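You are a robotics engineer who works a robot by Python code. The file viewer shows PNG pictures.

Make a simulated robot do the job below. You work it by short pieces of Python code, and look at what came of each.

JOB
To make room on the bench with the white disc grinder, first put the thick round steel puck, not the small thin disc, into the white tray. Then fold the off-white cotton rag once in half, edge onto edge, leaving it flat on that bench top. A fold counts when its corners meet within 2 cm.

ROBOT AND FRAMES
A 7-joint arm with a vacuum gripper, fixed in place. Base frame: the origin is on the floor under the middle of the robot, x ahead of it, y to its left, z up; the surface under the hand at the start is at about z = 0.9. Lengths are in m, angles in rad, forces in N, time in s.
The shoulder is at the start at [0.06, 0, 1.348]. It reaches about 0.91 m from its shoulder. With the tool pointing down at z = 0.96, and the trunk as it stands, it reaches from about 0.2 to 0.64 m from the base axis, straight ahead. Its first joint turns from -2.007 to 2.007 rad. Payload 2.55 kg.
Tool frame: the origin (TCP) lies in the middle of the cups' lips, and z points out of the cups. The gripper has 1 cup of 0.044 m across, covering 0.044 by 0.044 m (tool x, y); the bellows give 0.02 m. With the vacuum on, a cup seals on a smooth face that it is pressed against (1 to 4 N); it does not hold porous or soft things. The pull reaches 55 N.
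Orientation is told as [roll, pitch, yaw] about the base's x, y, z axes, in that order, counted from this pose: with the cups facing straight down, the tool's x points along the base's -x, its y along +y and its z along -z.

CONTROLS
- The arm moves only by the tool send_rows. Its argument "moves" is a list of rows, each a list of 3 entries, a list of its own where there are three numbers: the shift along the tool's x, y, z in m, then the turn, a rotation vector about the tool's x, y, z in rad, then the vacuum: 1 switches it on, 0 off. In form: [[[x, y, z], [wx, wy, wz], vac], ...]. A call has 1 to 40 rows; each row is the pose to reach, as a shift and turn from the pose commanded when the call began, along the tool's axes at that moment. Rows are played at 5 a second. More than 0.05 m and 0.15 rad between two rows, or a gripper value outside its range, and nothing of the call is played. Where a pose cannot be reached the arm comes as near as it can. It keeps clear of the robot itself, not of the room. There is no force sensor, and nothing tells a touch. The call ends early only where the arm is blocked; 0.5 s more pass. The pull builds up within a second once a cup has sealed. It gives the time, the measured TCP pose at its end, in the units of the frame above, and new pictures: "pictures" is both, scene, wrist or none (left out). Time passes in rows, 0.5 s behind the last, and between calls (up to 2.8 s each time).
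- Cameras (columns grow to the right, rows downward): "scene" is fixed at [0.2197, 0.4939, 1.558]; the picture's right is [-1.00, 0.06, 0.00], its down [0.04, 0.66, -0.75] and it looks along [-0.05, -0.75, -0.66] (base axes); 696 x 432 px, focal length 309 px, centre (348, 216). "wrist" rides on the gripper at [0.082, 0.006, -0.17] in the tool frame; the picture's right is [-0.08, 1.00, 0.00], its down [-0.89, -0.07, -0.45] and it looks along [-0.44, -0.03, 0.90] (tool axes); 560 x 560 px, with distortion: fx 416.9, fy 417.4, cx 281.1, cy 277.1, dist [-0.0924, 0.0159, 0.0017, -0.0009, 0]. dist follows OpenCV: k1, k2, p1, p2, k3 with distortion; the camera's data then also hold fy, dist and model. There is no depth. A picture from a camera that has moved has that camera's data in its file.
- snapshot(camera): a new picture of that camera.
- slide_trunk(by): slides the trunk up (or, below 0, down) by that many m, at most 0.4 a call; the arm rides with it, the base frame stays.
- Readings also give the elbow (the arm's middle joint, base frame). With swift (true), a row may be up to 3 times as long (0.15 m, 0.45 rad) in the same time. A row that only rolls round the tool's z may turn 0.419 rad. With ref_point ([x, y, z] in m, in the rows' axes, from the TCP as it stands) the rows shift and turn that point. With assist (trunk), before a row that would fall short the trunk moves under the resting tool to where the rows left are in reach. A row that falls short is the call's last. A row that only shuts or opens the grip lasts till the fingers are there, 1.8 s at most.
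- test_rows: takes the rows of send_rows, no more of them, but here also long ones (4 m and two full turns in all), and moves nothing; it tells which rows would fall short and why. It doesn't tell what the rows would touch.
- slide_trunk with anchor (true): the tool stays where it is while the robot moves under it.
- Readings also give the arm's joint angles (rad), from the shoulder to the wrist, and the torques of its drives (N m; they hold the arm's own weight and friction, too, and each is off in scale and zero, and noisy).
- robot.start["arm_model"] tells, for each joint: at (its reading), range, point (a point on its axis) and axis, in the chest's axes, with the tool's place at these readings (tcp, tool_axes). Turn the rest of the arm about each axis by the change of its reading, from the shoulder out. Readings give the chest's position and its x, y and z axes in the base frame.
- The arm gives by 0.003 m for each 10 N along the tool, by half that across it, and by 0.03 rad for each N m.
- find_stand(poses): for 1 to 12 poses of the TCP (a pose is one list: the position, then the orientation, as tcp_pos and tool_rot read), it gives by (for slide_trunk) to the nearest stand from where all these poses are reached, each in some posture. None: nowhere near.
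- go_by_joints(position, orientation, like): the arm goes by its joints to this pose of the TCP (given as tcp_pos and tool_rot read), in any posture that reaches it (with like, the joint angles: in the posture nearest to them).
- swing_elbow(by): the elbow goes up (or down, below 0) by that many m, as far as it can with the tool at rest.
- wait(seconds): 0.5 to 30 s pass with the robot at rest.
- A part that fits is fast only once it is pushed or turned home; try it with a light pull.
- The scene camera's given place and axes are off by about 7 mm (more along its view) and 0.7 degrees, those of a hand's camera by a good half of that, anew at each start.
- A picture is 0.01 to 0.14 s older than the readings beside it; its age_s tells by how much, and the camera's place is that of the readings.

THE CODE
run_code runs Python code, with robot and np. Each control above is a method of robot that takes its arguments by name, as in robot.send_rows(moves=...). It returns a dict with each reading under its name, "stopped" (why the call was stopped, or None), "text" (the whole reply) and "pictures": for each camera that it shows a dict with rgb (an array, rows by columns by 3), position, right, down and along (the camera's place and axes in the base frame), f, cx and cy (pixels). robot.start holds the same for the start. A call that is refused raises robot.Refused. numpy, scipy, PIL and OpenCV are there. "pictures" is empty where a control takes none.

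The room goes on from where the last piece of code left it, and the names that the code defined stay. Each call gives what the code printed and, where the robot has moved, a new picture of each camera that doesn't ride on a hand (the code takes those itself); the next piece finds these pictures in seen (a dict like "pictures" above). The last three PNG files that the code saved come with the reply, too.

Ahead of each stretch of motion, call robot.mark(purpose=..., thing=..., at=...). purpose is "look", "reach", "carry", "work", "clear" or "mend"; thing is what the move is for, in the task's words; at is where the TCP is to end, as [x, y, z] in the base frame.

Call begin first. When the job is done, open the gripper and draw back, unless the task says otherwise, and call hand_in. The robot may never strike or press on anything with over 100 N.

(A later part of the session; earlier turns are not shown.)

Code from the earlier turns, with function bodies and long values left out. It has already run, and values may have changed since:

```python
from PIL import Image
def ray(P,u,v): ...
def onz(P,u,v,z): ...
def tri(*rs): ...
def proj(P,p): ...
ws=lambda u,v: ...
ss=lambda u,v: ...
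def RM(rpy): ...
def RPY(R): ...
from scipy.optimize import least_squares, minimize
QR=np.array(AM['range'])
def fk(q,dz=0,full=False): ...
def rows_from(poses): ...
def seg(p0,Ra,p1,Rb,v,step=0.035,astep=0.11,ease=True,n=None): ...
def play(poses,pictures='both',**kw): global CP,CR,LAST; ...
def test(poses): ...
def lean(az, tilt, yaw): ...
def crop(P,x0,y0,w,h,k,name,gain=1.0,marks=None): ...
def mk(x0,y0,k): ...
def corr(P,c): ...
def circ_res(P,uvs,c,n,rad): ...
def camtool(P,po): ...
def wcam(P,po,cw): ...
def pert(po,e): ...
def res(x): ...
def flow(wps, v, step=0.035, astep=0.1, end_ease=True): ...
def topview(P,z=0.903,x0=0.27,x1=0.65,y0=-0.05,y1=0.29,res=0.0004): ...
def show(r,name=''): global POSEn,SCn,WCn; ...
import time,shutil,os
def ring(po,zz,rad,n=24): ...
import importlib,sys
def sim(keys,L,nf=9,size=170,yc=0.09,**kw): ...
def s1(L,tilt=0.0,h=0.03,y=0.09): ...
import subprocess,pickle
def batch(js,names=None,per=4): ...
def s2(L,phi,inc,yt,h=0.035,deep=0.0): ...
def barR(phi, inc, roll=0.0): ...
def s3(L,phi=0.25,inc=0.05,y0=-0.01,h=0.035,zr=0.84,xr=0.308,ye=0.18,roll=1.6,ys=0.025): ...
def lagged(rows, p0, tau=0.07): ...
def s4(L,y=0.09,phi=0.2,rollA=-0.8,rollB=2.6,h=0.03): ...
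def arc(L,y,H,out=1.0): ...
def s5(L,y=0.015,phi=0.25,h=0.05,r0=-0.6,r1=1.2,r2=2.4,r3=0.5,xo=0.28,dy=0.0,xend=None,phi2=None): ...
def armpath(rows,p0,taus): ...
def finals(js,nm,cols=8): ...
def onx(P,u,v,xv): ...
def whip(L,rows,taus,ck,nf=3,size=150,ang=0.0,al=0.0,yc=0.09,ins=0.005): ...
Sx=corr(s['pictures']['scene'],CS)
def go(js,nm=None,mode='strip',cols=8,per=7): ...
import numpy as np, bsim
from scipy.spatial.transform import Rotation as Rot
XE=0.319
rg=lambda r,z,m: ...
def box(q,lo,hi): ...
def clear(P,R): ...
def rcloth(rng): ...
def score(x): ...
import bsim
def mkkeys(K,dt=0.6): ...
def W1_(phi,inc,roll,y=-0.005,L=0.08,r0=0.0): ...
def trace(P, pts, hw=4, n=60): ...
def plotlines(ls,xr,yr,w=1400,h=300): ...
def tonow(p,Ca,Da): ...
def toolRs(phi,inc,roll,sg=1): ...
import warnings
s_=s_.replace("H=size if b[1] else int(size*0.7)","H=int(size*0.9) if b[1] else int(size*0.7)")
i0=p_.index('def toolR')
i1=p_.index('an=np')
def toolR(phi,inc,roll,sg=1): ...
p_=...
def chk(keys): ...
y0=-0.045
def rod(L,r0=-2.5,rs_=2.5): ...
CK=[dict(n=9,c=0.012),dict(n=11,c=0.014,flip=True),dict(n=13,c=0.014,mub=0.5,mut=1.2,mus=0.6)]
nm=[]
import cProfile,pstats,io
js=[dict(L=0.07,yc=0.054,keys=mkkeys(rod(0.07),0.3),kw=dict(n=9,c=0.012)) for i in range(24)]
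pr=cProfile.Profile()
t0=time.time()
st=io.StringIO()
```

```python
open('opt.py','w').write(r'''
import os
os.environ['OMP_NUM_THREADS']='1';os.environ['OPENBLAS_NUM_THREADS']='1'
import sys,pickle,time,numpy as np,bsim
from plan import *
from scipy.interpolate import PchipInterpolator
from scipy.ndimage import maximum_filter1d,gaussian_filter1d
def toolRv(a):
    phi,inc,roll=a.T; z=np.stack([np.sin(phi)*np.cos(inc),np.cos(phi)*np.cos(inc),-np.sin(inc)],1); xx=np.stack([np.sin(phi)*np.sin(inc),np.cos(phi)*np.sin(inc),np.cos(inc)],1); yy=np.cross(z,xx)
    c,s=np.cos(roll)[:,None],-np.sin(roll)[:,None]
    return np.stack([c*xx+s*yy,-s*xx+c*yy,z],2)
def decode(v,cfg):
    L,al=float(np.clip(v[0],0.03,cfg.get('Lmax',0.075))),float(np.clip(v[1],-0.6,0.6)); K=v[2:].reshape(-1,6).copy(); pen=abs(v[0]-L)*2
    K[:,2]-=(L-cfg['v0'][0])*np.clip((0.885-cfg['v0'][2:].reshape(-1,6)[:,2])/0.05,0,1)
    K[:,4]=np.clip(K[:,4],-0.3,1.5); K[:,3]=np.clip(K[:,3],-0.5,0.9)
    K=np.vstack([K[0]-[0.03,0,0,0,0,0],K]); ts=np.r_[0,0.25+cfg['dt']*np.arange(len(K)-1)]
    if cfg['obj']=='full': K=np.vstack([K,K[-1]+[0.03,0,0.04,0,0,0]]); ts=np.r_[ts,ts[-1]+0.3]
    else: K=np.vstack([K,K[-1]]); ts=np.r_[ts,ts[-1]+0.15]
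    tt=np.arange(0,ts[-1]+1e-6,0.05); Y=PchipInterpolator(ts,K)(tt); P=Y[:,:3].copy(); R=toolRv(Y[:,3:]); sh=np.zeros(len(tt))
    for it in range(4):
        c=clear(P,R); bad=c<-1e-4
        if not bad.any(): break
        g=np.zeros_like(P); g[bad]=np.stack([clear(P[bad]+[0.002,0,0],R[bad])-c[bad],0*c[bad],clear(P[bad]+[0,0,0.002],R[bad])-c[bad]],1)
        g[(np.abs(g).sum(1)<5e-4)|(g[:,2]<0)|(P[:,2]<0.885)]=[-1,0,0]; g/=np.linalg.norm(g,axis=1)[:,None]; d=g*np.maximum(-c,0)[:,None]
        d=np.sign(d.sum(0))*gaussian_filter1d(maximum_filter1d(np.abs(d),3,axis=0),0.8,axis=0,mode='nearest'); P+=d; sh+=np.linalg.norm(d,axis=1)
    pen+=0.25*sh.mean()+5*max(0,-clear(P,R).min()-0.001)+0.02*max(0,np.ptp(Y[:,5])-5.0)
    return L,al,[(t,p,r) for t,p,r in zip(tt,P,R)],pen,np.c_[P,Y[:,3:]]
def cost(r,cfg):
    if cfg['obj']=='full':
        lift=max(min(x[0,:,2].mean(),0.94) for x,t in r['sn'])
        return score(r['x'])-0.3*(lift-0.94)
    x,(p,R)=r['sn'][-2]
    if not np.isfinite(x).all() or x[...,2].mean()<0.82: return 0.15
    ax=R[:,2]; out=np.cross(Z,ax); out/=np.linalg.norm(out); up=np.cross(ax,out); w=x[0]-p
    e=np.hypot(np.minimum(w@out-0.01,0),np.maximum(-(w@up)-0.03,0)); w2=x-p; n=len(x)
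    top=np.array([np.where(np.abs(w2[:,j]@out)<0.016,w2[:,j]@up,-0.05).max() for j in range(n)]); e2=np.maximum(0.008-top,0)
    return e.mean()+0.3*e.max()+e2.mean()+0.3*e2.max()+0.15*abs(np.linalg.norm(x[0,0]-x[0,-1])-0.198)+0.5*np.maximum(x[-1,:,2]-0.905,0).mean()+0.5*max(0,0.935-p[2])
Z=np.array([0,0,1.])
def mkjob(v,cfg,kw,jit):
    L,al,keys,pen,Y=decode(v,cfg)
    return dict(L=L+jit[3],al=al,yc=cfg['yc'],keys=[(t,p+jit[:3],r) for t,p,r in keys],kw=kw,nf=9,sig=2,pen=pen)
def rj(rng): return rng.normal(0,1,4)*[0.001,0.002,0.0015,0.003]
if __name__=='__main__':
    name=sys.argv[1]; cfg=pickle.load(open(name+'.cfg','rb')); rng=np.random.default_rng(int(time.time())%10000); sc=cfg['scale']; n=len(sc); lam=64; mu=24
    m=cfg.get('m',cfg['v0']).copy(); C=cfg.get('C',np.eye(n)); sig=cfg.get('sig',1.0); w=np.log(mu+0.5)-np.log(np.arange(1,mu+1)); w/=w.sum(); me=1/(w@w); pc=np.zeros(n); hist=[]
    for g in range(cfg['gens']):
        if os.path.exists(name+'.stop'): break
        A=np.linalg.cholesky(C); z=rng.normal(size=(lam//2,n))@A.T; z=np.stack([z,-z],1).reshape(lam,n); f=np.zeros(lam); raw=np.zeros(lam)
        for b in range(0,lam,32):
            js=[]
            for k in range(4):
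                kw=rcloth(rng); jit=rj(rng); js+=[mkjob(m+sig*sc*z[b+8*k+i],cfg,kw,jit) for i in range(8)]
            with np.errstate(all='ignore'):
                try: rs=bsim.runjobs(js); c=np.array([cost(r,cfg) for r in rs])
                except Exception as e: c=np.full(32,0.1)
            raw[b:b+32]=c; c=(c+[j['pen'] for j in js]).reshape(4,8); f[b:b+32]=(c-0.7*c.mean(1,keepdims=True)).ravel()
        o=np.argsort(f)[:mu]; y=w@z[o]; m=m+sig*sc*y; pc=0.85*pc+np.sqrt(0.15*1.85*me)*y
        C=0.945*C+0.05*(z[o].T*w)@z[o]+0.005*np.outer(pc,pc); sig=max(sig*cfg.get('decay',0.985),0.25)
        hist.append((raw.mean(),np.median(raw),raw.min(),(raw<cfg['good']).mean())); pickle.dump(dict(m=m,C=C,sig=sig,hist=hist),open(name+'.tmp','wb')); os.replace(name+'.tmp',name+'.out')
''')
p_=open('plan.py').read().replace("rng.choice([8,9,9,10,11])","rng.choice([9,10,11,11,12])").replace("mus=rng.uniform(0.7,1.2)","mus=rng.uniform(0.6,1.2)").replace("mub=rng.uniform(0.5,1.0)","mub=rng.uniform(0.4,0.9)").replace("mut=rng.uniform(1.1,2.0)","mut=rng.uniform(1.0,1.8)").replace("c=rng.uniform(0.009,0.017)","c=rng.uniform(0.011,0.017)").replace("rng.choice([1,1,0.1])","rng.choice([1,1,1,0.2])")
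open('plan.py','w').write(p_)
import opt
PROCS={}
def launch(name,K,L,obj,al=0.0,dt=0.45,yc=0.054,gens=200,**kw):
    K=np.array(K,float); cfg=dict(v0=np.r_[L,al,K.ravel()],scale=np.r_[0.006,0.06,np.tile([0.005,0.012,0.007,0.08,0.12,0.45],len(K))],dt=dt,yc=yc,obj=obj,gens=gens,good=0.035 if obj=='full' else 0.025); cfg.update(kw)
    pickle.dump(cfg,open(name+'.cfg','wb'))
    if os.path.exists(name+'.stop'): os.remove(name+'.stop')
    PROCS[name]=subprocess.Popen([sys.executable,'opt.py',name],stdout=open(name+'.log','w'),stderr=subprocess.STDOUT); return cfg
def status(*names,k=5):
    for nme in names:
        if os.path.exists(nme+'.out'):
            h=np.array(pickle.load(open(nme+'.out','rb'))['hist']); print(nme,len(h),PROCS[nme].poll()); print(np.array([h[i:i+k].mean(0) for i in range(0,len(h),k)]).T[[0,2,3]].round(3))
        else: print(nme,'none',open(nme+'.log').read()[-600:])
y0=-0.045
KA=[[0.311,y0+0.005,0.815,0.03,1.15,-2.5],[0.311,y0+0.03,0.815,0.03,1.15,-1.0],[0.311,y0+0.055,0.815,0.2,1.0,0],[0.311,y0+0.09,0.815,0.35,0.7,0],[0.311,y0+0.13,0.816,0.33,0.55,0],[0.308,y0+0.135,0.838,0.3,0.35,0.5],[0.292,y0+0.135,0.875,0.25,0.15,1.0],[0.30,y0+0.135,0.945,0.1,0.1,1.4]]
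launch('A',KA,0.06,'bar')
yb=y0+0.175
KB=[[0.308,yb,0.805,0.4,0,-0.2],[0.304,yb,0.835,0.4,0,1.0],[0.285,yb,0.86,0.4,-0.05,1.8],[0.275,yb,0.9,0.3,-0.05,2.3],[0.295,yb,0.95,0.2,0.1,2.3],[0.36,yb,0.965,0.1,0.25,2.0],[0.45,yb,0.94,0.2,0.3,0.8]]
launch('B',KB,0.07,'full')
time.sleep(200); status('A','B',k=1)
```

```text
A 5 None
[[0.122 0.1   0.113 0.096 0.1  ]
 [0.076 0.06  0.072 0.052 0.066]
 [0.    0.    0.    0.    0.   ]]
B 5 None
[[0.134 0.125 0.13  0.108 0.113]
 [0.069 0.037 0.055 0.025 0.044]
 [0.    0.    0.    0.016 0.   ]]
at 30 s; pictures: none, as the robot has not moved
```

```python
time.sleep(560); status('A','B',k=3)
```

```text
A 19 None
[[0.112 0.098 0.083 0.077 0.063 0.05  0.04 ]
 [0.069 0.058 0.04  0.033 0.031 0.017 0.005]
 [0.    0.    0.    0.    0.    0.042 0.156]]
B 20 None
[[0.13  0.112 0.093 0.091 0.089 0.075 0.069]
 [0.054 0.033 0.016 0.022 0.01  0.009 0.005]
 [0.    0.016 0.036 0.01  0.109 0.182 0.227]]
at 30 s; pictures: none, as the robot has not moved
```

```python
time.sleep(1100); status('A','B',k=4)
```

```text
A 50 None
[[0.108 0.091 0.078 0.06  0.044 0.026 0.015 0.01  0.006 0.007 0.006 0.006
  0.004]
 [0.065 0.052 0.034 0.028 0.011 0.003 0.    0.    0.    0.    0.    0.
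  0.   ]
 [0.    0.    0.    0.012 0.109 0.547 0.793 0.926 0.953 0.941 0.93  0.945
  0.977]]
B 50 None
[[0.124 0.105 0.091 0.088 0.069 0.066 0.058 0.056 0.06  0.051 0.044 0.048
  0.049]
 [0.047 0.023 0.024 0.009 0.009 0.005 0.004 0.007 0.005 0.004 0.006 0.007
  0.008]
 [0.004 0.031 0.012 0.109 0.223 0.223 0.246 0.328 0.223 0.305 0.363 0.344
  0.312]]
at 30 s; pictures: none, as the robot has not moved
```

```python
def view(name,ncl=4,seed=0,nf=14,mode='strip',**kw):
    cfg=pickle.load(open(name+'.cfg','rb')); o=pickle.load(open(name+'.out','rb')); rng=np.random.default_rng(seed); js=[];nm=[]
    L,al,keys,pen,Y=opt.decode(o['m'],cfg); print(name,'L',round(L,3),'al',round(al,2),'pen',round(pen,4),'sig',round(o['sig'],2)); print(Y[5::9].round(3))
    for i in range(ncl):
        ck=opt.rcloth(rng); ck['front']=mode=='strip'; j=opt.mkjob(o['m'],cfg,ck,opt.rj(rng)); j.update(nf=nf,o=(0.37,0.055,0.9),size=120); js.append(j); nm.append((f"n{ck['n']} c{ck['c']:.3f} b{ck['mub']:.1f} t{ck['mut']:.1f} s{ck['mus']:.1f}",))
    rs=go(js,nm,mode=mode,**kw); print([round(float(opt.cost(r_,cfg)),3) for r_ in rs]); return rs
rs=view('A'); os.replace('a.png','v1.png'); rs=view('B'); Image.open('v1.png').save('b.png')
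```

```text
A L 0.061 al 0.01 pen 0.0007 sig 0.47
[[ 0.278 -0.071  0.812  0.467  1.243 -1.13 ]
 [ 0.308  0.002  0.796  0.047  1.5   -1.337]
 [ 0.29   0.031  0.835  0.229  1.303  1.251]
 [ 0.311  0.05   0.818  0.278  0.892 -0.195]
 [ 0.299  0.014  0.803  0.486  0.884 -0.499]
 [ 0.311 -0.004  0.841  0.276 -0.3    0.845]
 [ 0.293  0.046  0.895  0.389  0.016  3.067]
 [ 0.329 -0.004  0.94  -0.023  0.837  2.955]]
s 11
[0.002, 0.003, 0.0, 0.0]
B L 0.056 al 0.08 pen 0.0006 sig 0.47
[[ 0.305  0.127  0.798  0.425 -0.072 -0.314]
 [ 0.29   0.105  0.846  0.234  0.052  1.572]
 [ 0.289  0.113  0.855  0.147 -0.3    1.936]
 [ 0.287  0.116  0.889  0.276 -0.3    2.328]
 [ 0.296  0.102  0.933  0.372  0.001  2.769]
 [ 0.369  0.085  0.943 -0.035  0.463  2.553]
 [ 0.446  0.145  0.93   0.246  0.272  0.441]]
s 10
[0.056, 0.038, 0.052, 0.073]
at 30 s; pictures: v1.png, a.png, b.png
```

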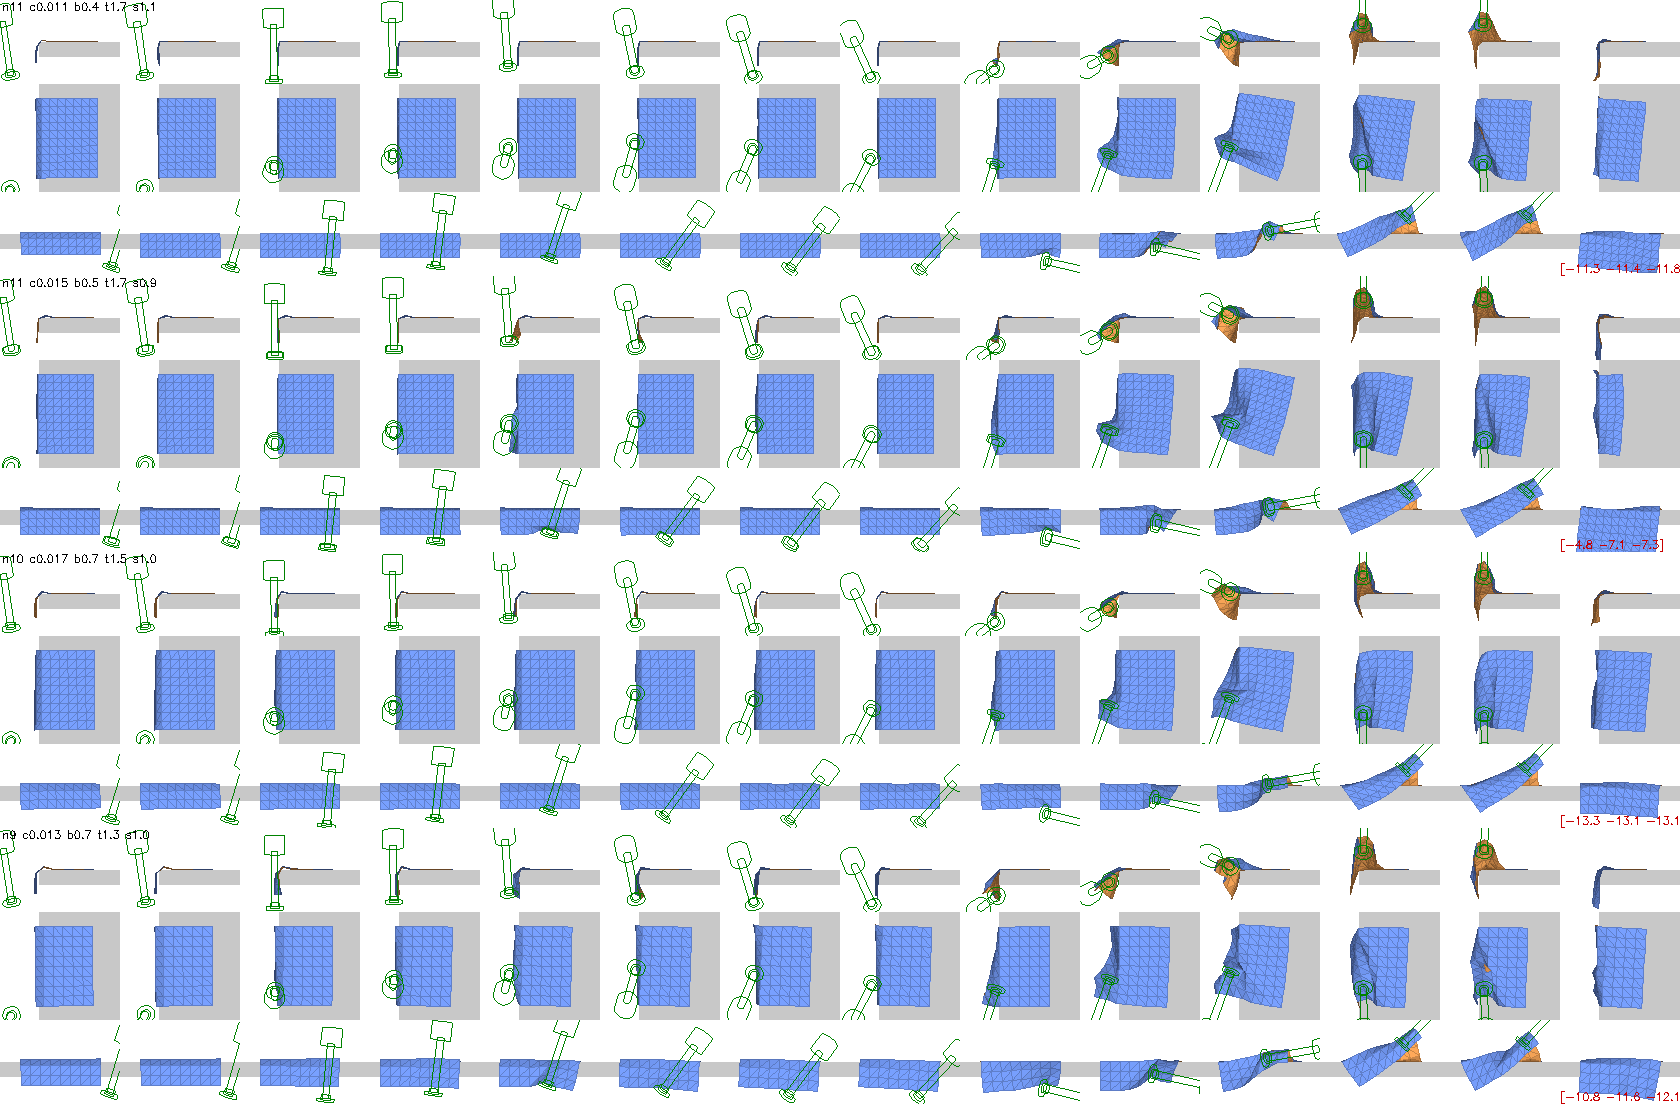

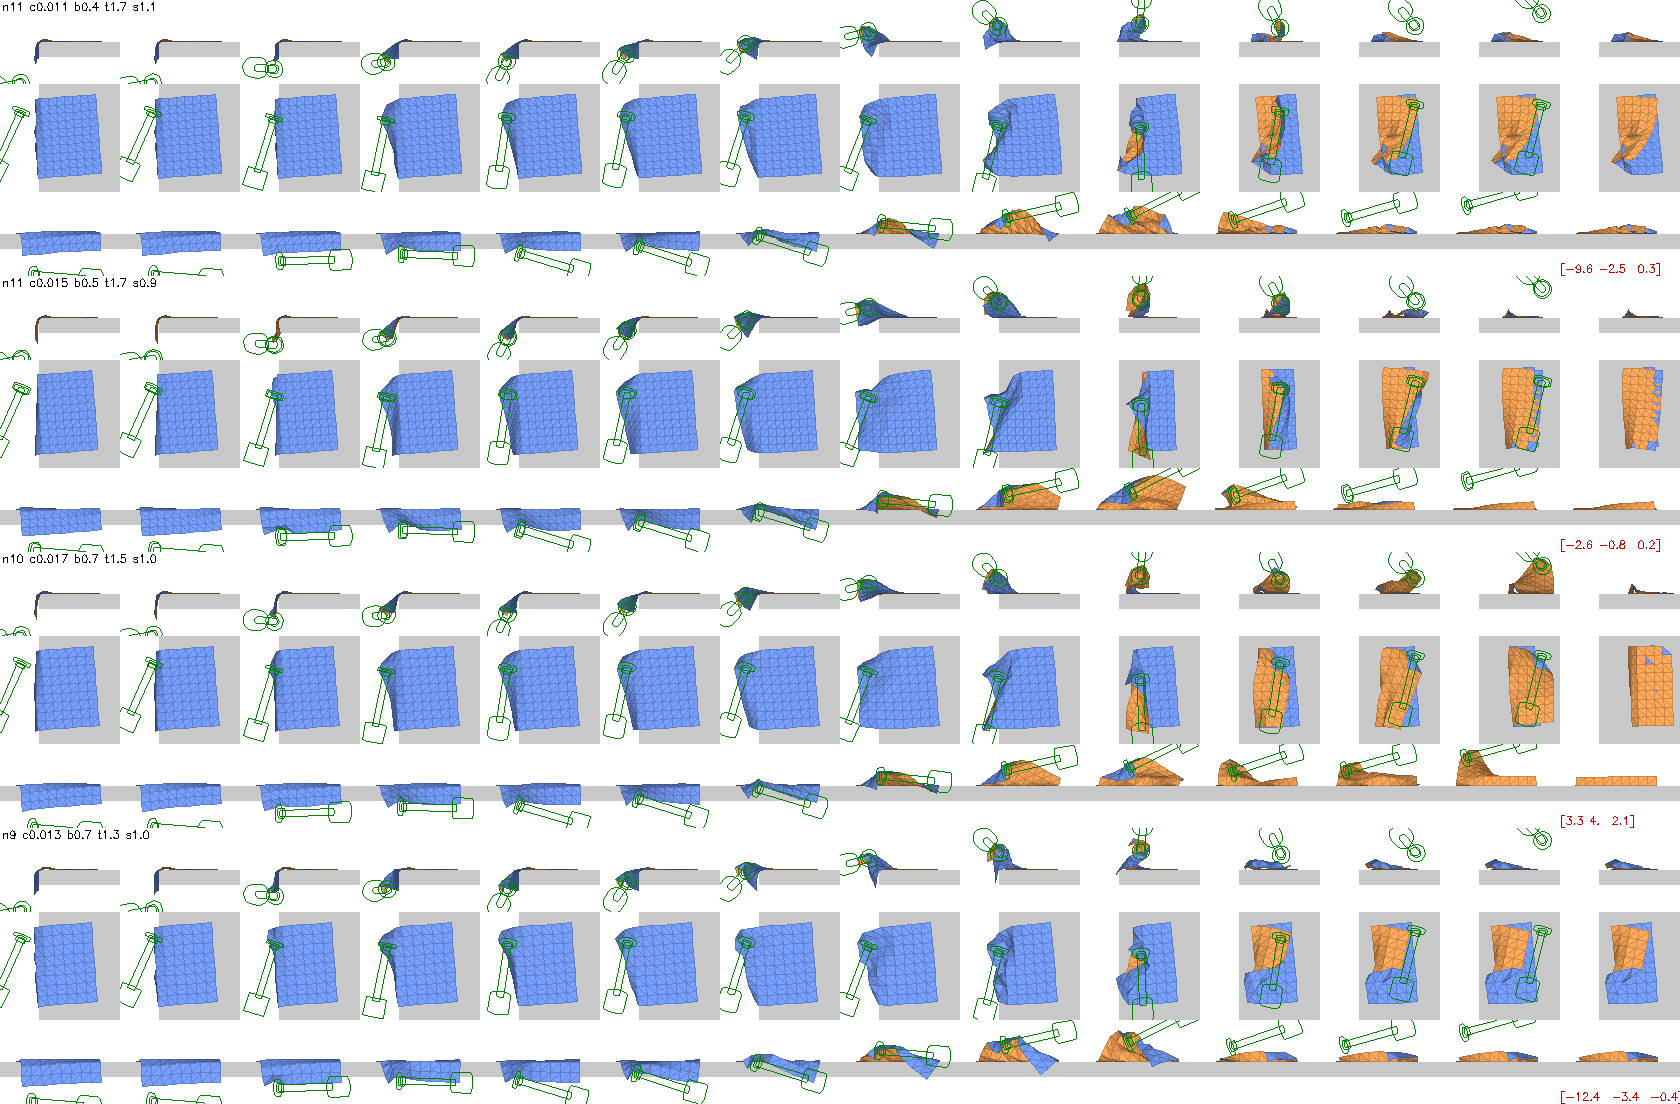

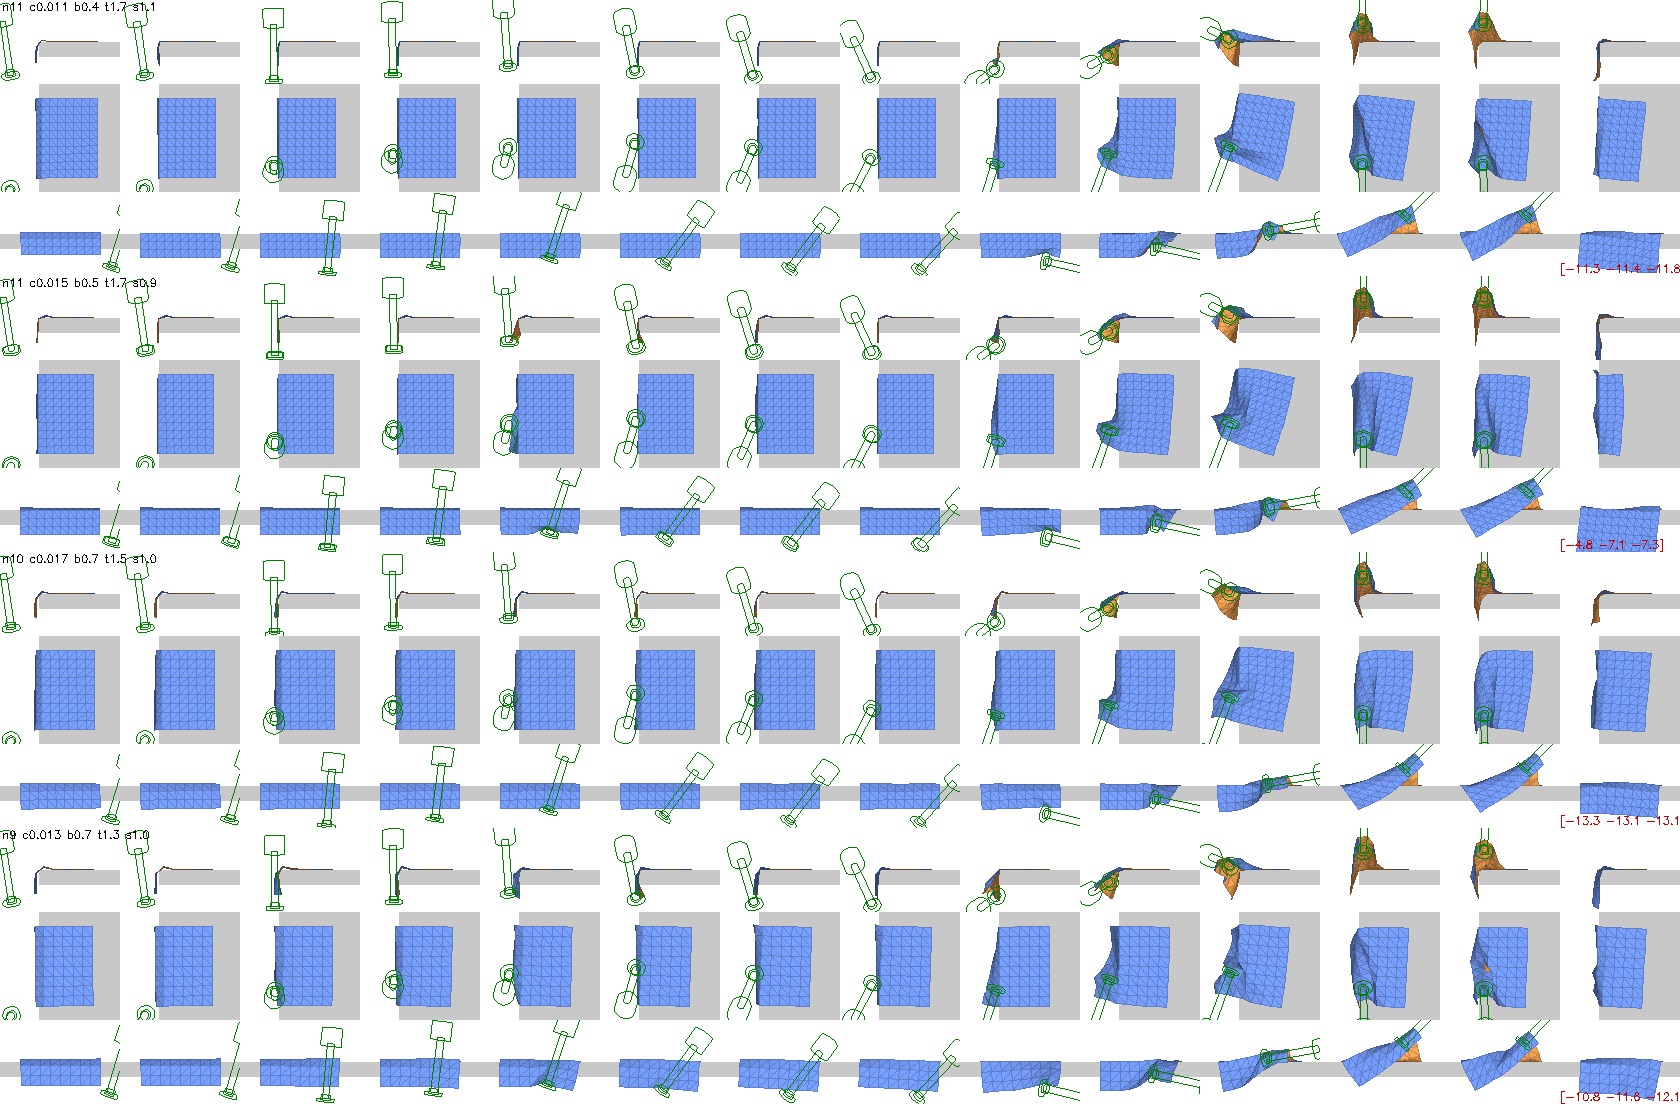

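```python
for nme in 'AB': open(nme+'.stop','w').close()
time.sleep(45)
p_=open('plan.py').read()
p_=p_.replace("q=P[:,None]+np.einsum('tij,kj->tki',R,PT[:,:3]); c,s","q=P[:,None]+np.einsum('tij,kj->tki',R,PT[:,:3]); wr=P-0.273*R[:,:,2]; rd=wr-[0.06,0,0]; rd[:,2]=0; rd=0.22*rd/np.linalg.norm(rd,axis=1)[:,None]+[0,0,0.975]\n    q=np.concatenate([q,wr[:,None]+rd[:,None]*np.array([0.04,0.08,0.12,0.16])[None,:,None]],1); c,s")
p_=p_.replace("return (d-PT[:,3]).min","return (d-np.r_[PT[:,3],[0.056]*4]).min").replace("(0,0,-0.273,0.068)","(0,0,-0.273,0.064)")
open('plan.py','w').write(p_)
o_=open('opt.py').read()
o_=o_.replace("K[:,4]=np.clip(K[:,4],-0.3,1.5)","pen+=0.02*np.maximum(-0.25-K[:,4],0).sum(); K[:,4]=np.clip(K[:,4],-0.25,1.5)")
o_=o_.replace("ts=np.r_[0,0.25+cfg['dt']*np.arange(len(K)-1)]","d_=np.diff(K[1:],axis=0); dur=np.maximum(np.maximum(cfg['dt'],np.linalg.norm(d_[:,:3],axis=1)/0.15),np.linalg.norm(d_[:,3:],axis=1)/np.where(K[2:,0]>0.33,1.8,3.0)); pen+=0.01*max(0,dur.sum()-4.3)+0.002*np.abs(d_[:,3:5]).sum(); dur*=min(1,4.8/dur.sum()); ts=np.r_[0,0.25,0.25+np.cumsum(dur)]")
o_=o_.replace("return score(r['x'])-0.3*(lift-0.94)","ov=max((x[...,0]<XE).mean() for x,t in r['sn']); x=r['x']; cr=np.linalg.norm(x[0,[0,-1]]-x[-1,[0,-1]],axis=1).max(); sc=score(x)\n        return sc-0.3*(lift-0.94)+0.2*max(0,ov-0.5)+0.01*(cr>0.018 or sc>0.03)+0.1*(x[...,2]<0.89).mean()")
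o_=o_.replace("nf=9,sig=2","nf=12,sig=2").replace("sig=max(sig*cfg.get('decay',0.985),0.25)","sig=max(sig*cfg.get('decay',0.988),0.3)")
open('opt.py','w').write(o_)
def load(nme):
    ns={'__name__':nme}; exec(open('plan.py').read(),ns); exec(open('opt.py').read().replace('from plan import *',''),ns)
    import types; return types.SimpleNamespace(**ns)
opt=load('optm')
cfgB=pickle.load(open('B.cfg','rb')); mB=pickle.load(open('B.out','rb'))['m']; KB=mB[2:].reshape(-1,6).copy(); KB[:,2]-=(mB[0]-0.07)*np.clip((0.885-cfgB['v0'][2:].reshape(-1,6)[:,2])/0.05,0,1); print(KB.round(3),mB[:2])
KB2=np.vstack([KB[:5],(KB[4]+KB[5])/2+[0,0,0.01,0,0,0],KB[5],(KB[5]+KB[6])/2,KB[6]]); KB2[:,4]=np.maximum(KB2[:,4],-0.25)
launch('B2',KB2,float(mB[0]),'full',al=float(mB[1]),dt=0.3,sig=0.7,good=0.025)
KE=[[0.308,-0.01,0.805,0.4,-0.1,-0.2],[0.309,-0.004,0.835,0.35,-0.25,0.8],[0.292,0.01,0.865,0.35,-0.2,1.6],[0.283,0.02,0.9,0.3,-0.1,2.0],[0.3,0.01,0.95,0.1,0.1,2.0],[0.34,0.0,0.97,-0.1,0.2,1.8],[0.39,-0.01,0.965,-0.1,0.3,1.3],[0.45,-0.01,0.945,0,0.4,0.3]]
launch('E',KE,0.055,'full',dt=0.3,good=0.025)
time.sleep(1500); status('B2','E',k=4)
```

```text
[[ 0.305  0.127  0.798  0.422 -0.085 -0.351]
 [ 0.311  0.103  0.845  0.216  0.038  1.508]
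 [ 0.293  0.113  0.857  0.181 -0.359  1.885]
 [ 0.286  0.112  0.89   0.279 -0.355  2.254]
 [ 0.297  0.102  0.933  0.381 -0.027  3.054]
 [ 0.37   0.084  0.944 -0.034  0.443  2.565]
 [ 0.447  0.143  0.93   0.234  0.261  0.427]] [0.0557 0.075 ]
B2 30 None
[[0.077 0.074 0.071 0.067 0.069 0.061 0.064 0.064]
 [0.009 0.01  0.018 0.008 0.014 0.004 0.004 0.011]
 [0.043 0.031 0.031 0.062 0.039 0.102 0.094 0.102]]
E 29 None
[[0.147 0.125 0.122 0.116 0.116 0.113 0.108 0.109]
 [0.076 0.052 0.05  0.057 0.037 0.051 0.017 0.033]
 [0.    0.004 0.    0.    0.    0.    0.016 0.   ]]
at 30 s; pictures: none, as the robot has not moved
```

```python
open('E.stop','w').close()
def evalm(name,N=64,seed=1,m=None,slow=1.0,fix={},show=True,cols=16):
    cfg=pickle.load(open(name+'.cfg','rb')); m=pickle.load(open(name+'.out','rb'))['m'] if m is None else m; rng=np.random.default_rng(seed); js=[];nm=[]
    L,al,keys,pen,Y=opt.decode(m,cfg); print(name,'L',round(L,3),'al',round(al,2),'pen',round(pen,4),'T',round(keys[-1][0],1))
    for i in range(N):
        ck=opt.rcloth(rng); ck.update(fix); j=opt.mkjob(m,cfg,ck,opt.rj(rng)); j.update(nf=12,o=(0.38,0.055,0.9),size=100); j['keys']=[(t*slow,p,R) for t,p,R in j['keys']]; js.append(j); nm.append((f"n{ck['n']} f{int(ck['flip'])} c{ck['c']*1e3:.0f}",f"b{ck['mub']:.1f} t{ck['mut']:.1f}"))
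    rs=go(js,nm,mode='final',cols=cols); sc=np.array([opt.score(r_['x']) for r_ in rs]); cr=np.array([np.linalg.norm(r_['x'][0,[0,-1]]-r_['x'][-1,[0,-1]],axis=1).max() for r_ in rs])
    print('mean',sc.mean().round(3),'ok',((cr<0.02)&(sc<0.03)).mean(),'near',(sc<0.045).mean())
    print({k:round(float(np.corrcoef([float(j['kw'][k]) for j in js],sc)[0,1]),2) for k in ('n','flip','c','mub','mut','mus','muc','damp','shear') if k not in fix}); return js,rs
js,rs=evalm('B2'); print(pickle.load(open('B2.out','rb'))['m'][2:].reshape(-1,6).round(3))
```

```text
B2 L 0.06 al 0.07 pen 0.0038 T 4.0
s 71
mean 0.045 ok 0.171875 near 0.53125
{'n': 0.05, 'flip': 0.81, 'c': -0.16, 'mub': -0.04, 'mut': -0.13, 'mus': 0.04, 'muc': 0.06, 'damp': -0.1, 'shear': -0.1}
[[ 0.31   0.125  0.805  0.454 -0.191 -0.533]
 [ 0.314  0.115  0.838  0.331 -0.136  1.668]
 [ 0.287  0.106  0.855  0.177 -0.131  1.814]
 [ 0.284  0.098  0.901  0.252 -0.224  2.394]
 [ 0.302  0.093  0.93   0.36  -0.142  3.17 ]
 [ 0.331  0.086  0.95   0.174  0.074  2.713]
 [ 0.37   0.091  0.949  0.006  0.347  2.038]
 [ 0.414  0.128  0.936  0.061  0.359  1.237]
 [ 0.453  0.149  0.933  0.225  0.262  0.057]]
at 30 s; pictures: a.png
```

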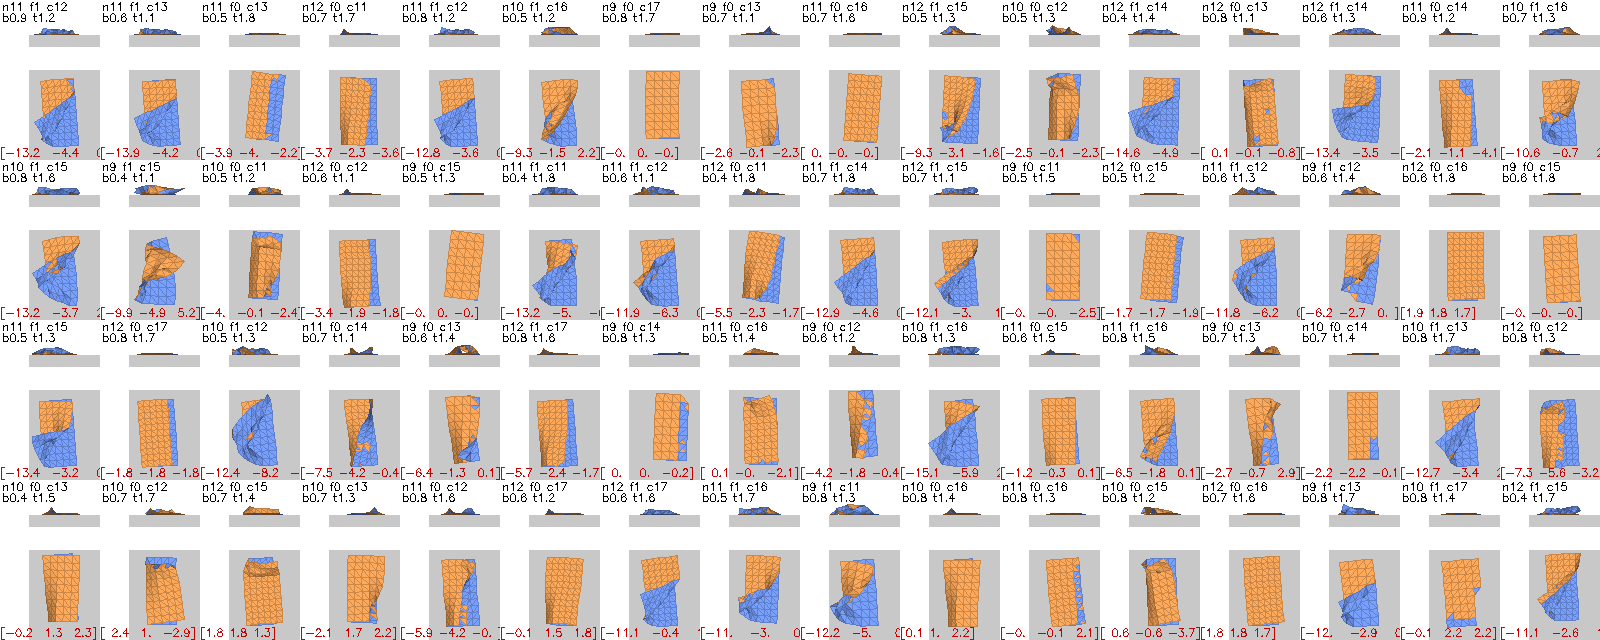

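```python
cf=[dict(n=n,c=c,flip=True,damp=10) for n in (9,10,11,12,13,15) for c in (0.008,0.012,0.016)]
for L in (0.027,0.038,0.082):
    s=bsim.Sim(cf); s.place([L]*len(cf),[0.09]*len(cf),[0]*len(cf)); s.run(None,150); print('L',L)
    for b_,c in enumerate(cf):
        x_=s.get(b_); n=c['n']; print(f" {n} {c['c']} x:",((XE-x_[0,[0,n//2,-1],0])*1e3).round().astype(int).tolist(),'dz',((0.901-x_[0,[0,-1],2])*1e3).round().astype(int).tolist(),'hump',((x_[:,[0,-1],2].max(0)-0.9012)*1e3).round().astype(int).tolist(),end=';\n' if b_%3==2 else ';')
Image.fromarray(topview(Sx,z=0.902,x0=0.285,x1=0.345,y0=-0.04,y1=0.21,res=0.00016)).save('c.png')
```

```text
L 0.027
 9 0.008 x: [2, 3, 3] dz [25, 25] hump [0, 0]; 9 0.012 x: [3, 5, 5] dz [25, 25] hump [0, 0]; 9 0.016 x: [5, 8, 9] dz [25, 24] hump [0, 0];
 10 0.008 x: [4, 6, 6] dz [24, 23] hump [3, 0]; 10 0.012 x: [5, 8, 8] dz [24, 23] hump [3, 0]; 10 0.016 x: [7, 11, 12] dz [24, 22] hump [4, 1];
 11 0.008 x: [6, 7, 8] dz [24, 23] hump [4, 2]; 11 0.012 x: [7, 10, 10] dz [24, 22] hump [4, 2]; 11 0.016 x: [9, 13, 14] dz [24, 21] hump [4, 2];
 12 0.008 x: [6, 8, 9] dz [25, 23] hump [4, 2]; 12 0.012 x: [8, 11, 11] dz [25, 23] hump [4, 2]; 12 0.016 x: [10, 14, 15] dz [24, 21] hump [4, 2];
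 13 0.008 x: [6, 8, 9] dz [26, 24] hump [3, 2]; 13 0.012 x: [7, 11, 12] dz [26, 23] hump [3, 2]; 13 0.016 x: [10, 14, 15] dz [25, 22] hump [3, 2];
 15 0.008 x: [4, 6, 6] dz [28, 27] hump [0, 0]; 15 0.012 x: [5, 8, 9] dz [28, 26] hump [0, 0]; 15 0.016 x: [8, 12, 13] dz [27, 24] hump [1, 0];
L 0.038
 9 0.008 x: [9, 11, 11] dz [33, 32] hump [5, 4]; 9 0.012 x: [10, 12, 13] dz [33, 32] hump [5, 4]; 9 0.016 x: [11, 15, 16] dz [33, 31] hump [6, 4];
 10 0.008 x: [8, 10, 11] dz [35, 34] hump [4, 4]; 10 0.012 x: [9, 11, 12] dz [35, 34] hump [4, 3]; 10 0.016 x: [10, 14, 15] dz [35, 33] hump [4, 3];
 11 0.008 x: [4, 7, 7] dz [39, 38] hump [0, 0]; 11 0.012 x: [5, 8, 9] dz [39, 38] hump [0, 0]; 11 0.016 x: [6, 10, 12] dz [39, 37] hump [0, 0];
 12 0.008 x: [2, 2, 3] dz [38, 37] hump [2, 0]; 12 0.012 x: [2, 4, 5] dz [38, 37] hump [3, 0]; 12 0.016 x: [4, 8, 9] dz [38, 36] hump [3, 1];
 13 0.008 x: [3, 4, 5] dz [37, 36] hump [4, 2]; 13 0.012 x: [4, 6, 7] dz [37, 36] hump [4, 2]; 13 0.016 x: [6, 10, 11] dz [37, 35] hump [4, 2];
 15 0.008 x: [4, 6, 7] dz [39, 37] hump [2, 2]; 15 0.012 x: [5, 8, 9] dz [39, 37] hump [2, 1]; 15 0.016 x: [7, 12, 13] dz [38, 35] hump [2, 1];
L 0.082
 9 0.008 x: [5, 7, 7] dz [80, 79] hump [6, 4]; 9 0.012 x: [5, 7, 7] dz [80, 79] hump [6, 4]; 9 0.016 x: [6, 8, 9] dz [80, 79] hump [6, 4];
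 10 0.008 x: [5, 7, 8] dz [82, 80] hump [4, 4]; 10 0.012 x: [5, 7, 9] dz [82, 80] hump [4, 4]; 10 0.016 x: [6, 9, 10] dz [83, 80] hump [4, 4];
 11 0.008 x: [2, 2, 2] dz [83, 82] hump [4, 2]; 11 0.012 x: [2, 3, 3] dz [83, 82] hump [4, 2]; 11 0.016 x: [2, 4, 5] dz [83, 82] hump [4, 2];
 12 0.008 x: [5, 6, 6] dz [82, 81] hump [5, 4]; 12 0.012 x: [5, 6, 7] dz [82, 81] hump [5, 3]; 12 0.016 x: [5, 8, 9] dz [82, 81] hump [5, 3];
 13 0.008 x: [2, 3, 3] dz [85, 84] hump [1, 0]; 13 0.012 x: [2, 3, 4] dz [85, 84] hump [1, 0]; 13 0.016 x: [3, 5, 5] dz [85, 84] hump [1, 0];
 15 0.008 x: [2, 3, 4] dz [87, 85] hump [0, 0]; 15 0.012 x: [2, 4, 5] dz [87, 85] hump [0, 0]; 15 0.016 x: [3, 6, 6] dz [87, 85] hump [1, 0];
at 30 s; pictures: c.png
```

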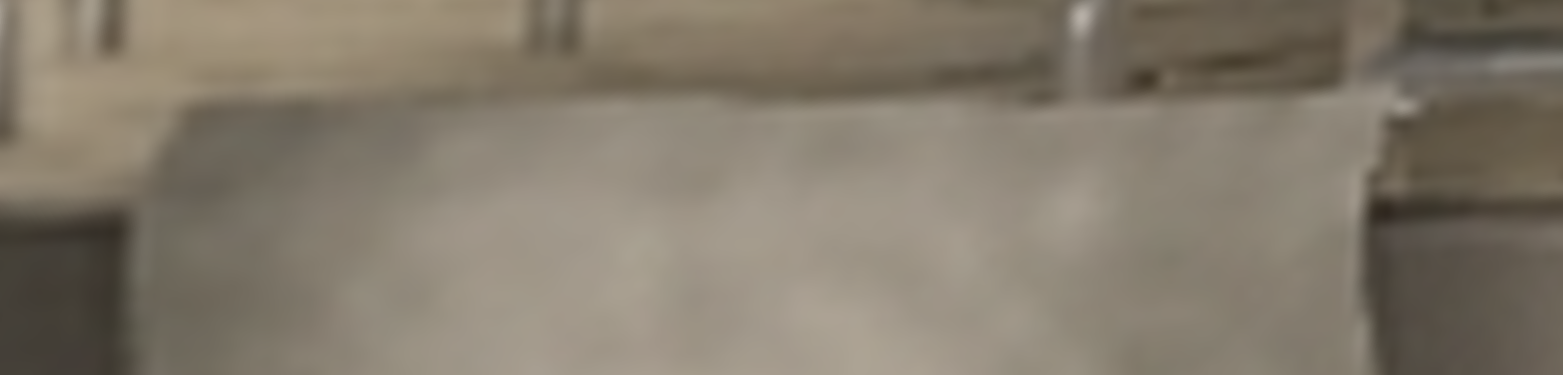

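```python
open('B2.stop','w').close(); time.sleep(50)
p_=open('plan.py').read().replace("rng.choice([9,10,11,11,12])","rng.choice([11,11,11,12,13,13])").replace("c=rng.uniform(0.011,0.017)","c=rng.uniform(0.013,0.02),rad=rng.uniform(0.001,0.0018)").replace("mut=rng.uniform(1.0,1.8)","mut=rng.uniform(0.95,1.7)").replace("damp=rng.uniform(2,8)","damp=rng.uniform(2,10)")
open('plan.py','w').write(p_)
o_=open('opt.py').read().replace("kw=rcloth(rng); jit","kw=rcloth(rng); kw.update(cfg.get('fix',{})); jit"); open('opt.py','w').write(o_); opt=load('optm')
def getK(name):
    cfg=pickle.load(open(name+'.cfg','rb')); m=pickle.load(open(name+'.out','rb'))['m']; K=m[2:].reshape(-1,6).copy(); L=float(np.clip(m[0],0.03,cfg.get('Lmax',0.075)))
    K[:,2]-=(L-cfg['v0'][0])*np.clip((0.885-cfg['v0'][2:].reshape(-1,6)[:,2])/0.05,0,1); return K,L,float(m[1])
K,L_,al_=getK('B2')
launch('G',K,L_,'full',al=al_,dt=0.3,sig=0.55,good=0.025,fix=dict(flip=False))
KH=K.copy(); KH[:,1]-=0.035
launch('H',KH,L_,'full',al=0.0,dt=0.3,sig=0.9,good=0.025,fix=dict(flip=True))
time.sleep(2700); status('G','H',k=4)
```

```text
G 35 None
[[0.037 0.037 0.032 0.032 0.031 0.032 0.026 0.026 0.032]
 [0.004 0.004 0.003 0.004 0.004 0.004 0.004 0.004 0.003]
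 [0.348 0.41  0.449 0.379 0.445 0.406 0.535 0.535 0.427]]
H 34 None
[[0.086 0.072 0.075 0.069 0.06  0.061 0.054 0.055 0.054]
 [0.016 0.007 0.004 0.004 0.004 0.011 0.004 0.004 0.004]
 [0.039 0.031 0.066 0.055 0.094 0.086 0.145 0.109 0.172]]
at 30 s; pictures: none, as the robot has not moved
```

```python
open('H.stop','w').close()
js,rs=evalm('G',N=32,slow=1.8,fix=dict(flip=False)); cfg=pickle.load(open('G.cfg','rb')); m=pickle.load(open('G.out','rb'))['m']; L_,al_,keys,pen,Y=opt.decode(m,cfg); print(Y[::6].round(3))
def ik(p,R,qi,dz,w=0.01):
    def f(q):
        pp,RR=fk(q,dz); return np.r_[(pp-p)*10,Rot.from_matrix(RR@R.T).as_rotvec(),w*(q-qi)]
    s=least_squares(f,np.clip(qi,QR[:,0]+1e-3,QR[:,1]-1e-3),bounds=(QR[:,0],QR[:,1]),max_nfev=40); return s.x,np.linalg.norm(s.fun[:6])
for dz in (-0.1,-0.2):
  for q5,q6 in ((-1.2,-1.7),(1.9,0.9)):
    best=min((ik(keys[0][1],keys[0][2],np.array([0.6,1.3,0.8,1.0,q5,q6,q7]),dz,0.002) for q7 in (-2.5,0,2.5)),key=lambda a:a[1]); q=best[0]; print('dz',dz,q.round(2),round(best[1],3))
```

```text
G L 0.063 al -0.0 pen 0.0036 T 4.4
s 75
mean 0.021 ok 0.46875 near 0.84375
{'n': -0.02, 'c': -0.28, 'mub': 0.08, 'mut': -0.11, 'mus': 0.24, 'muc': 0.08, 'damp': -0.2, 'shear': -0.16}
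[[ 0.281  0.121  0.797  0.418 -0.15  -0.626]
 [ 0.311  0.121  0.797  0.418 -0.151 -0.601]
 [ 0.312  0.12   0.807  0.415 -0.176  0.301]
 [ 0.313  0.118  0.824  0.407 -0.208  1.481]
 [ 0.3    0.108  0.84   0.275 -0.126  1.807]
 [ 0.284  0.101  0.873  0.209 -0.122  1.975]
 [ 0.286  0.1    0.91   0.293 -0.199  2.554]
 [ 0.307  0.098  0.929  0.341 -0.199  3.321]
 [ 0.331  0.084  0.941  0.214  0.041  2.807]
 [ 0.358  0.087  0.949  0.077  0.258  2.3  ]
 [ 0.385  0.1    0.947  0.057  0.341  1.783]
 [ 0.409  0.122  0.933  0.113  0.365  1.241]
 [ 0.426  0.133  0.933  0.167  0.379  0.611]
 [ 0.439  0.141  0.934  0.222  0.389 -0.038]
 [ 0.459  0.144  0.941  0.24   0.391 -0.247]]
dz -0.1 [ 0.84  1.73  0.84  0.81 -2.02 -1.62 -2.74] 0.0
dz -0.1 [ 1.65  2.19 -0.22  1.98  0.99  0.96 -0.  ] 0.534
dz -0.2 [ 0.84  1.26  1.04  1.19 -2.02 -1.57 -2.83] 0.0
dz -0.2 [ 1.57  1.95 -0.22  2.33  1.08  0.96 -0.13] 0.498
at 30 s; pictures: a.png
```

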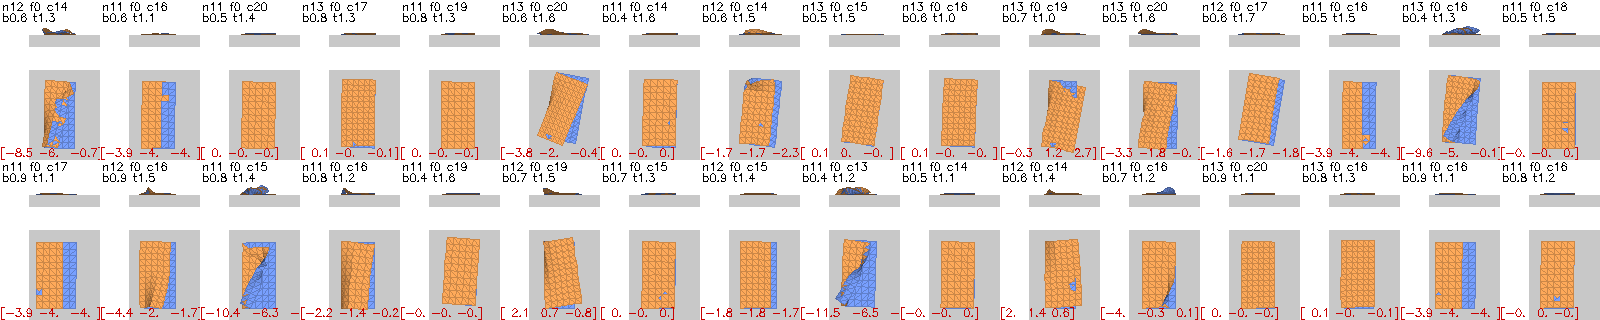

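```python
def track(keys,q,dz,step=3):
    out=[]
    for t,p,R in keys[::step]:
        q,e=ik(p,R,q,dz,0.003); pp,RR,J=fk(q,dz,True); fa=J[5]+(J[3]-J[5])*np.linspace(0,1,15)[:,None]
        c=min(box(fa,[XE,-1,0.868],[2,1,0.9]).min(),box(fa,[0.335,-1,0],[2,1,0.88]).min()); out.append(np.r_[t,q,e,c,J[5]])
    return np.array(out)
np.set_printoptions(linewidth=160)
for dz,q in ((-0.1,[0.84,1.73,0.84,0.81,-2.02,-1.62,-2.74]),(-0.2,[0.84,1.26,1.04,1.19,-2.02,-1.57,-2.83])):
    print(track(keys,np.array(q),dz,6).round(3))
```

```text
[[ 0.     0.842  1.729  0.842  0.813 -2.017 -1.618 -2.737  0.     0.134  0.172 -0.126  0.756]
 [ 0.3    0.723  1.729  0.81   0.792 -1.898 -1.662 -2.723  0.     0.109  0.202 -0.126  0.756]
 [ 0.6    0.661  1.73   1.238  0.035 -1.899 -1.808 -3.002  0.351  0.097  0.238 -0.139  0.754]
 [ 0.9    0.452  1.021  1.658  0.035 -2.168 -1.536 -3.002  1.419  0.001  0.361 -0.147  0.901]
 [ 1.2    0.315  0.871  1.658  0.035 -2.364 -1.538 -3.002  1.635  0.054  0.424 -0.119  0.954]
 [ 1.5    0.295  0.815  1.658  0.035 -2.426 -1.648 -3.002  1.796  0.076  0.442 -0.116  0.976]
 [ 1.8   -0.763 -0.314  1.457  2.217 -2.862  0.96  -2.781  1.303  0.296  0.114  0.052  1.113]
 [ 2.1   -0.717 -0.314  1.366  2.266 -2.862  0.96  -3.002  1.373  0.299  0.124  0.056  1.126]
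 [ 2.4   -0.629 -0.314  1.324  2.281 -2.862  0.96  -3.002  1.224  0.297  0.134  0.054  1.132]
 [ 2.7   -0.575 -0.314  1.339  2.225 -2.862  0.96  -2.909  1.175  0.286  0.148  0.057  1.13 ]
 [ 3.    -0.517 -0.314  1.283  2.131 -2.862  0.742 -2.56   1.142  0.274  0.19   0.074  1.142]
 [ 3.3    0.229  0.595  1.658  0.035 -2.299 -1.583 -3.002  0.659  0.17   0.497 -0.102  1.07 ]
 [ 3.6    0.306  0.364  1.658  0.548 -2.038 -1.357 -3.002  0.2    0.147  0.424 -0.116  1.047]
 [ 3.9    0.313  0.272  1.658  0.782 -1.819 -1.256 -2.653  0.     0.138  0.384 -0.105  1.038]
 [ 4.2    0.29   0.303  1.592  0.797 -1.792 -1.242 -2.418  0.     0.144  0.399 -0.102  1.044]]
[[ 0.     0.842  1.256  1.041  1.194 -2.019 -1.572 -2.832  0.     0.123  0.172 -0.126  0.756]
 [ 0.3    0.723  1.252  1.011  1.172 -1.905 -1.629 -2.821  0.     0.097  0.202 -0.126  0.756]
 [ 0.6    0.616  1.264  1.658  0.035 -1.888 -1.902 -3.002  0.367  0.078  0.257 -0.14   0.73 ]
 [ 0.9    0.46   0.95   1.658  0.035 -2.102 -1.835 -3.002  1.404 -0.046  0.381 -0.16   0.825]
 [ 1.2    0.358  0.787  1.658  0.035 -2.276 -1.842 -3.002  1.63  -0.012  0.441 -0.143  0.888]
 [ 1.5    0.331  0.723  1.658  0.035 -2.32  -1.944 -3.002  1.794  0.014  0.459 -0.138  0.914]
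 [ 1.8   -0.745 -0.314  1.015  2.566 -2.862  0.96  -2.769  1.282  0.269  0.116  0.051  1.076]
 [ 2.1   -0.693 -0.314  0.959  2.566 -2.862  0.96  -3.002  1.353  0.265  0.128  0.056  1.083]
 [ 2.4   -0.609 -0.314  0.929  2.566 -2.862  0.96  -3.002  1.223  0.261  0.137  0.054  1.087]
 [ 2.7   -0.568 -0.314  0.892  2.566 -2.862  0.96  -2.873  1.178  0.259  0.146  0.055  1.093]
 [ 3.    -0.111 -0.314  0.86   1.813 -2.7   -0.721 -3.002  1.048  0.314  0.37   0.034  1.214]
 [ 3.3    0.206 -0.274  1.658  0.875 -2.307 -1.328 -3.002  0.576  0.22   0.437 -0.079  1.12 ]
 [ 3.6    0.322 -0.137  1.658  0.962 -1.998 -1.359 -3.002  0.102  0.147  0.4   -0.114  1.047]
 [ 3.9    0.313 -0.133  1.601  1.1   -1.862 -1.295 -2.508  0.     0.138  0.384 -0.105  1.038]
 [ 4.2    0.29  -0.08   1.536  1.092 -1.837 -1.277 -2.272  0.     0.144  0.399 -0.102  1.044]]
at 30 s; pictures: none, as the robot has not moved
```

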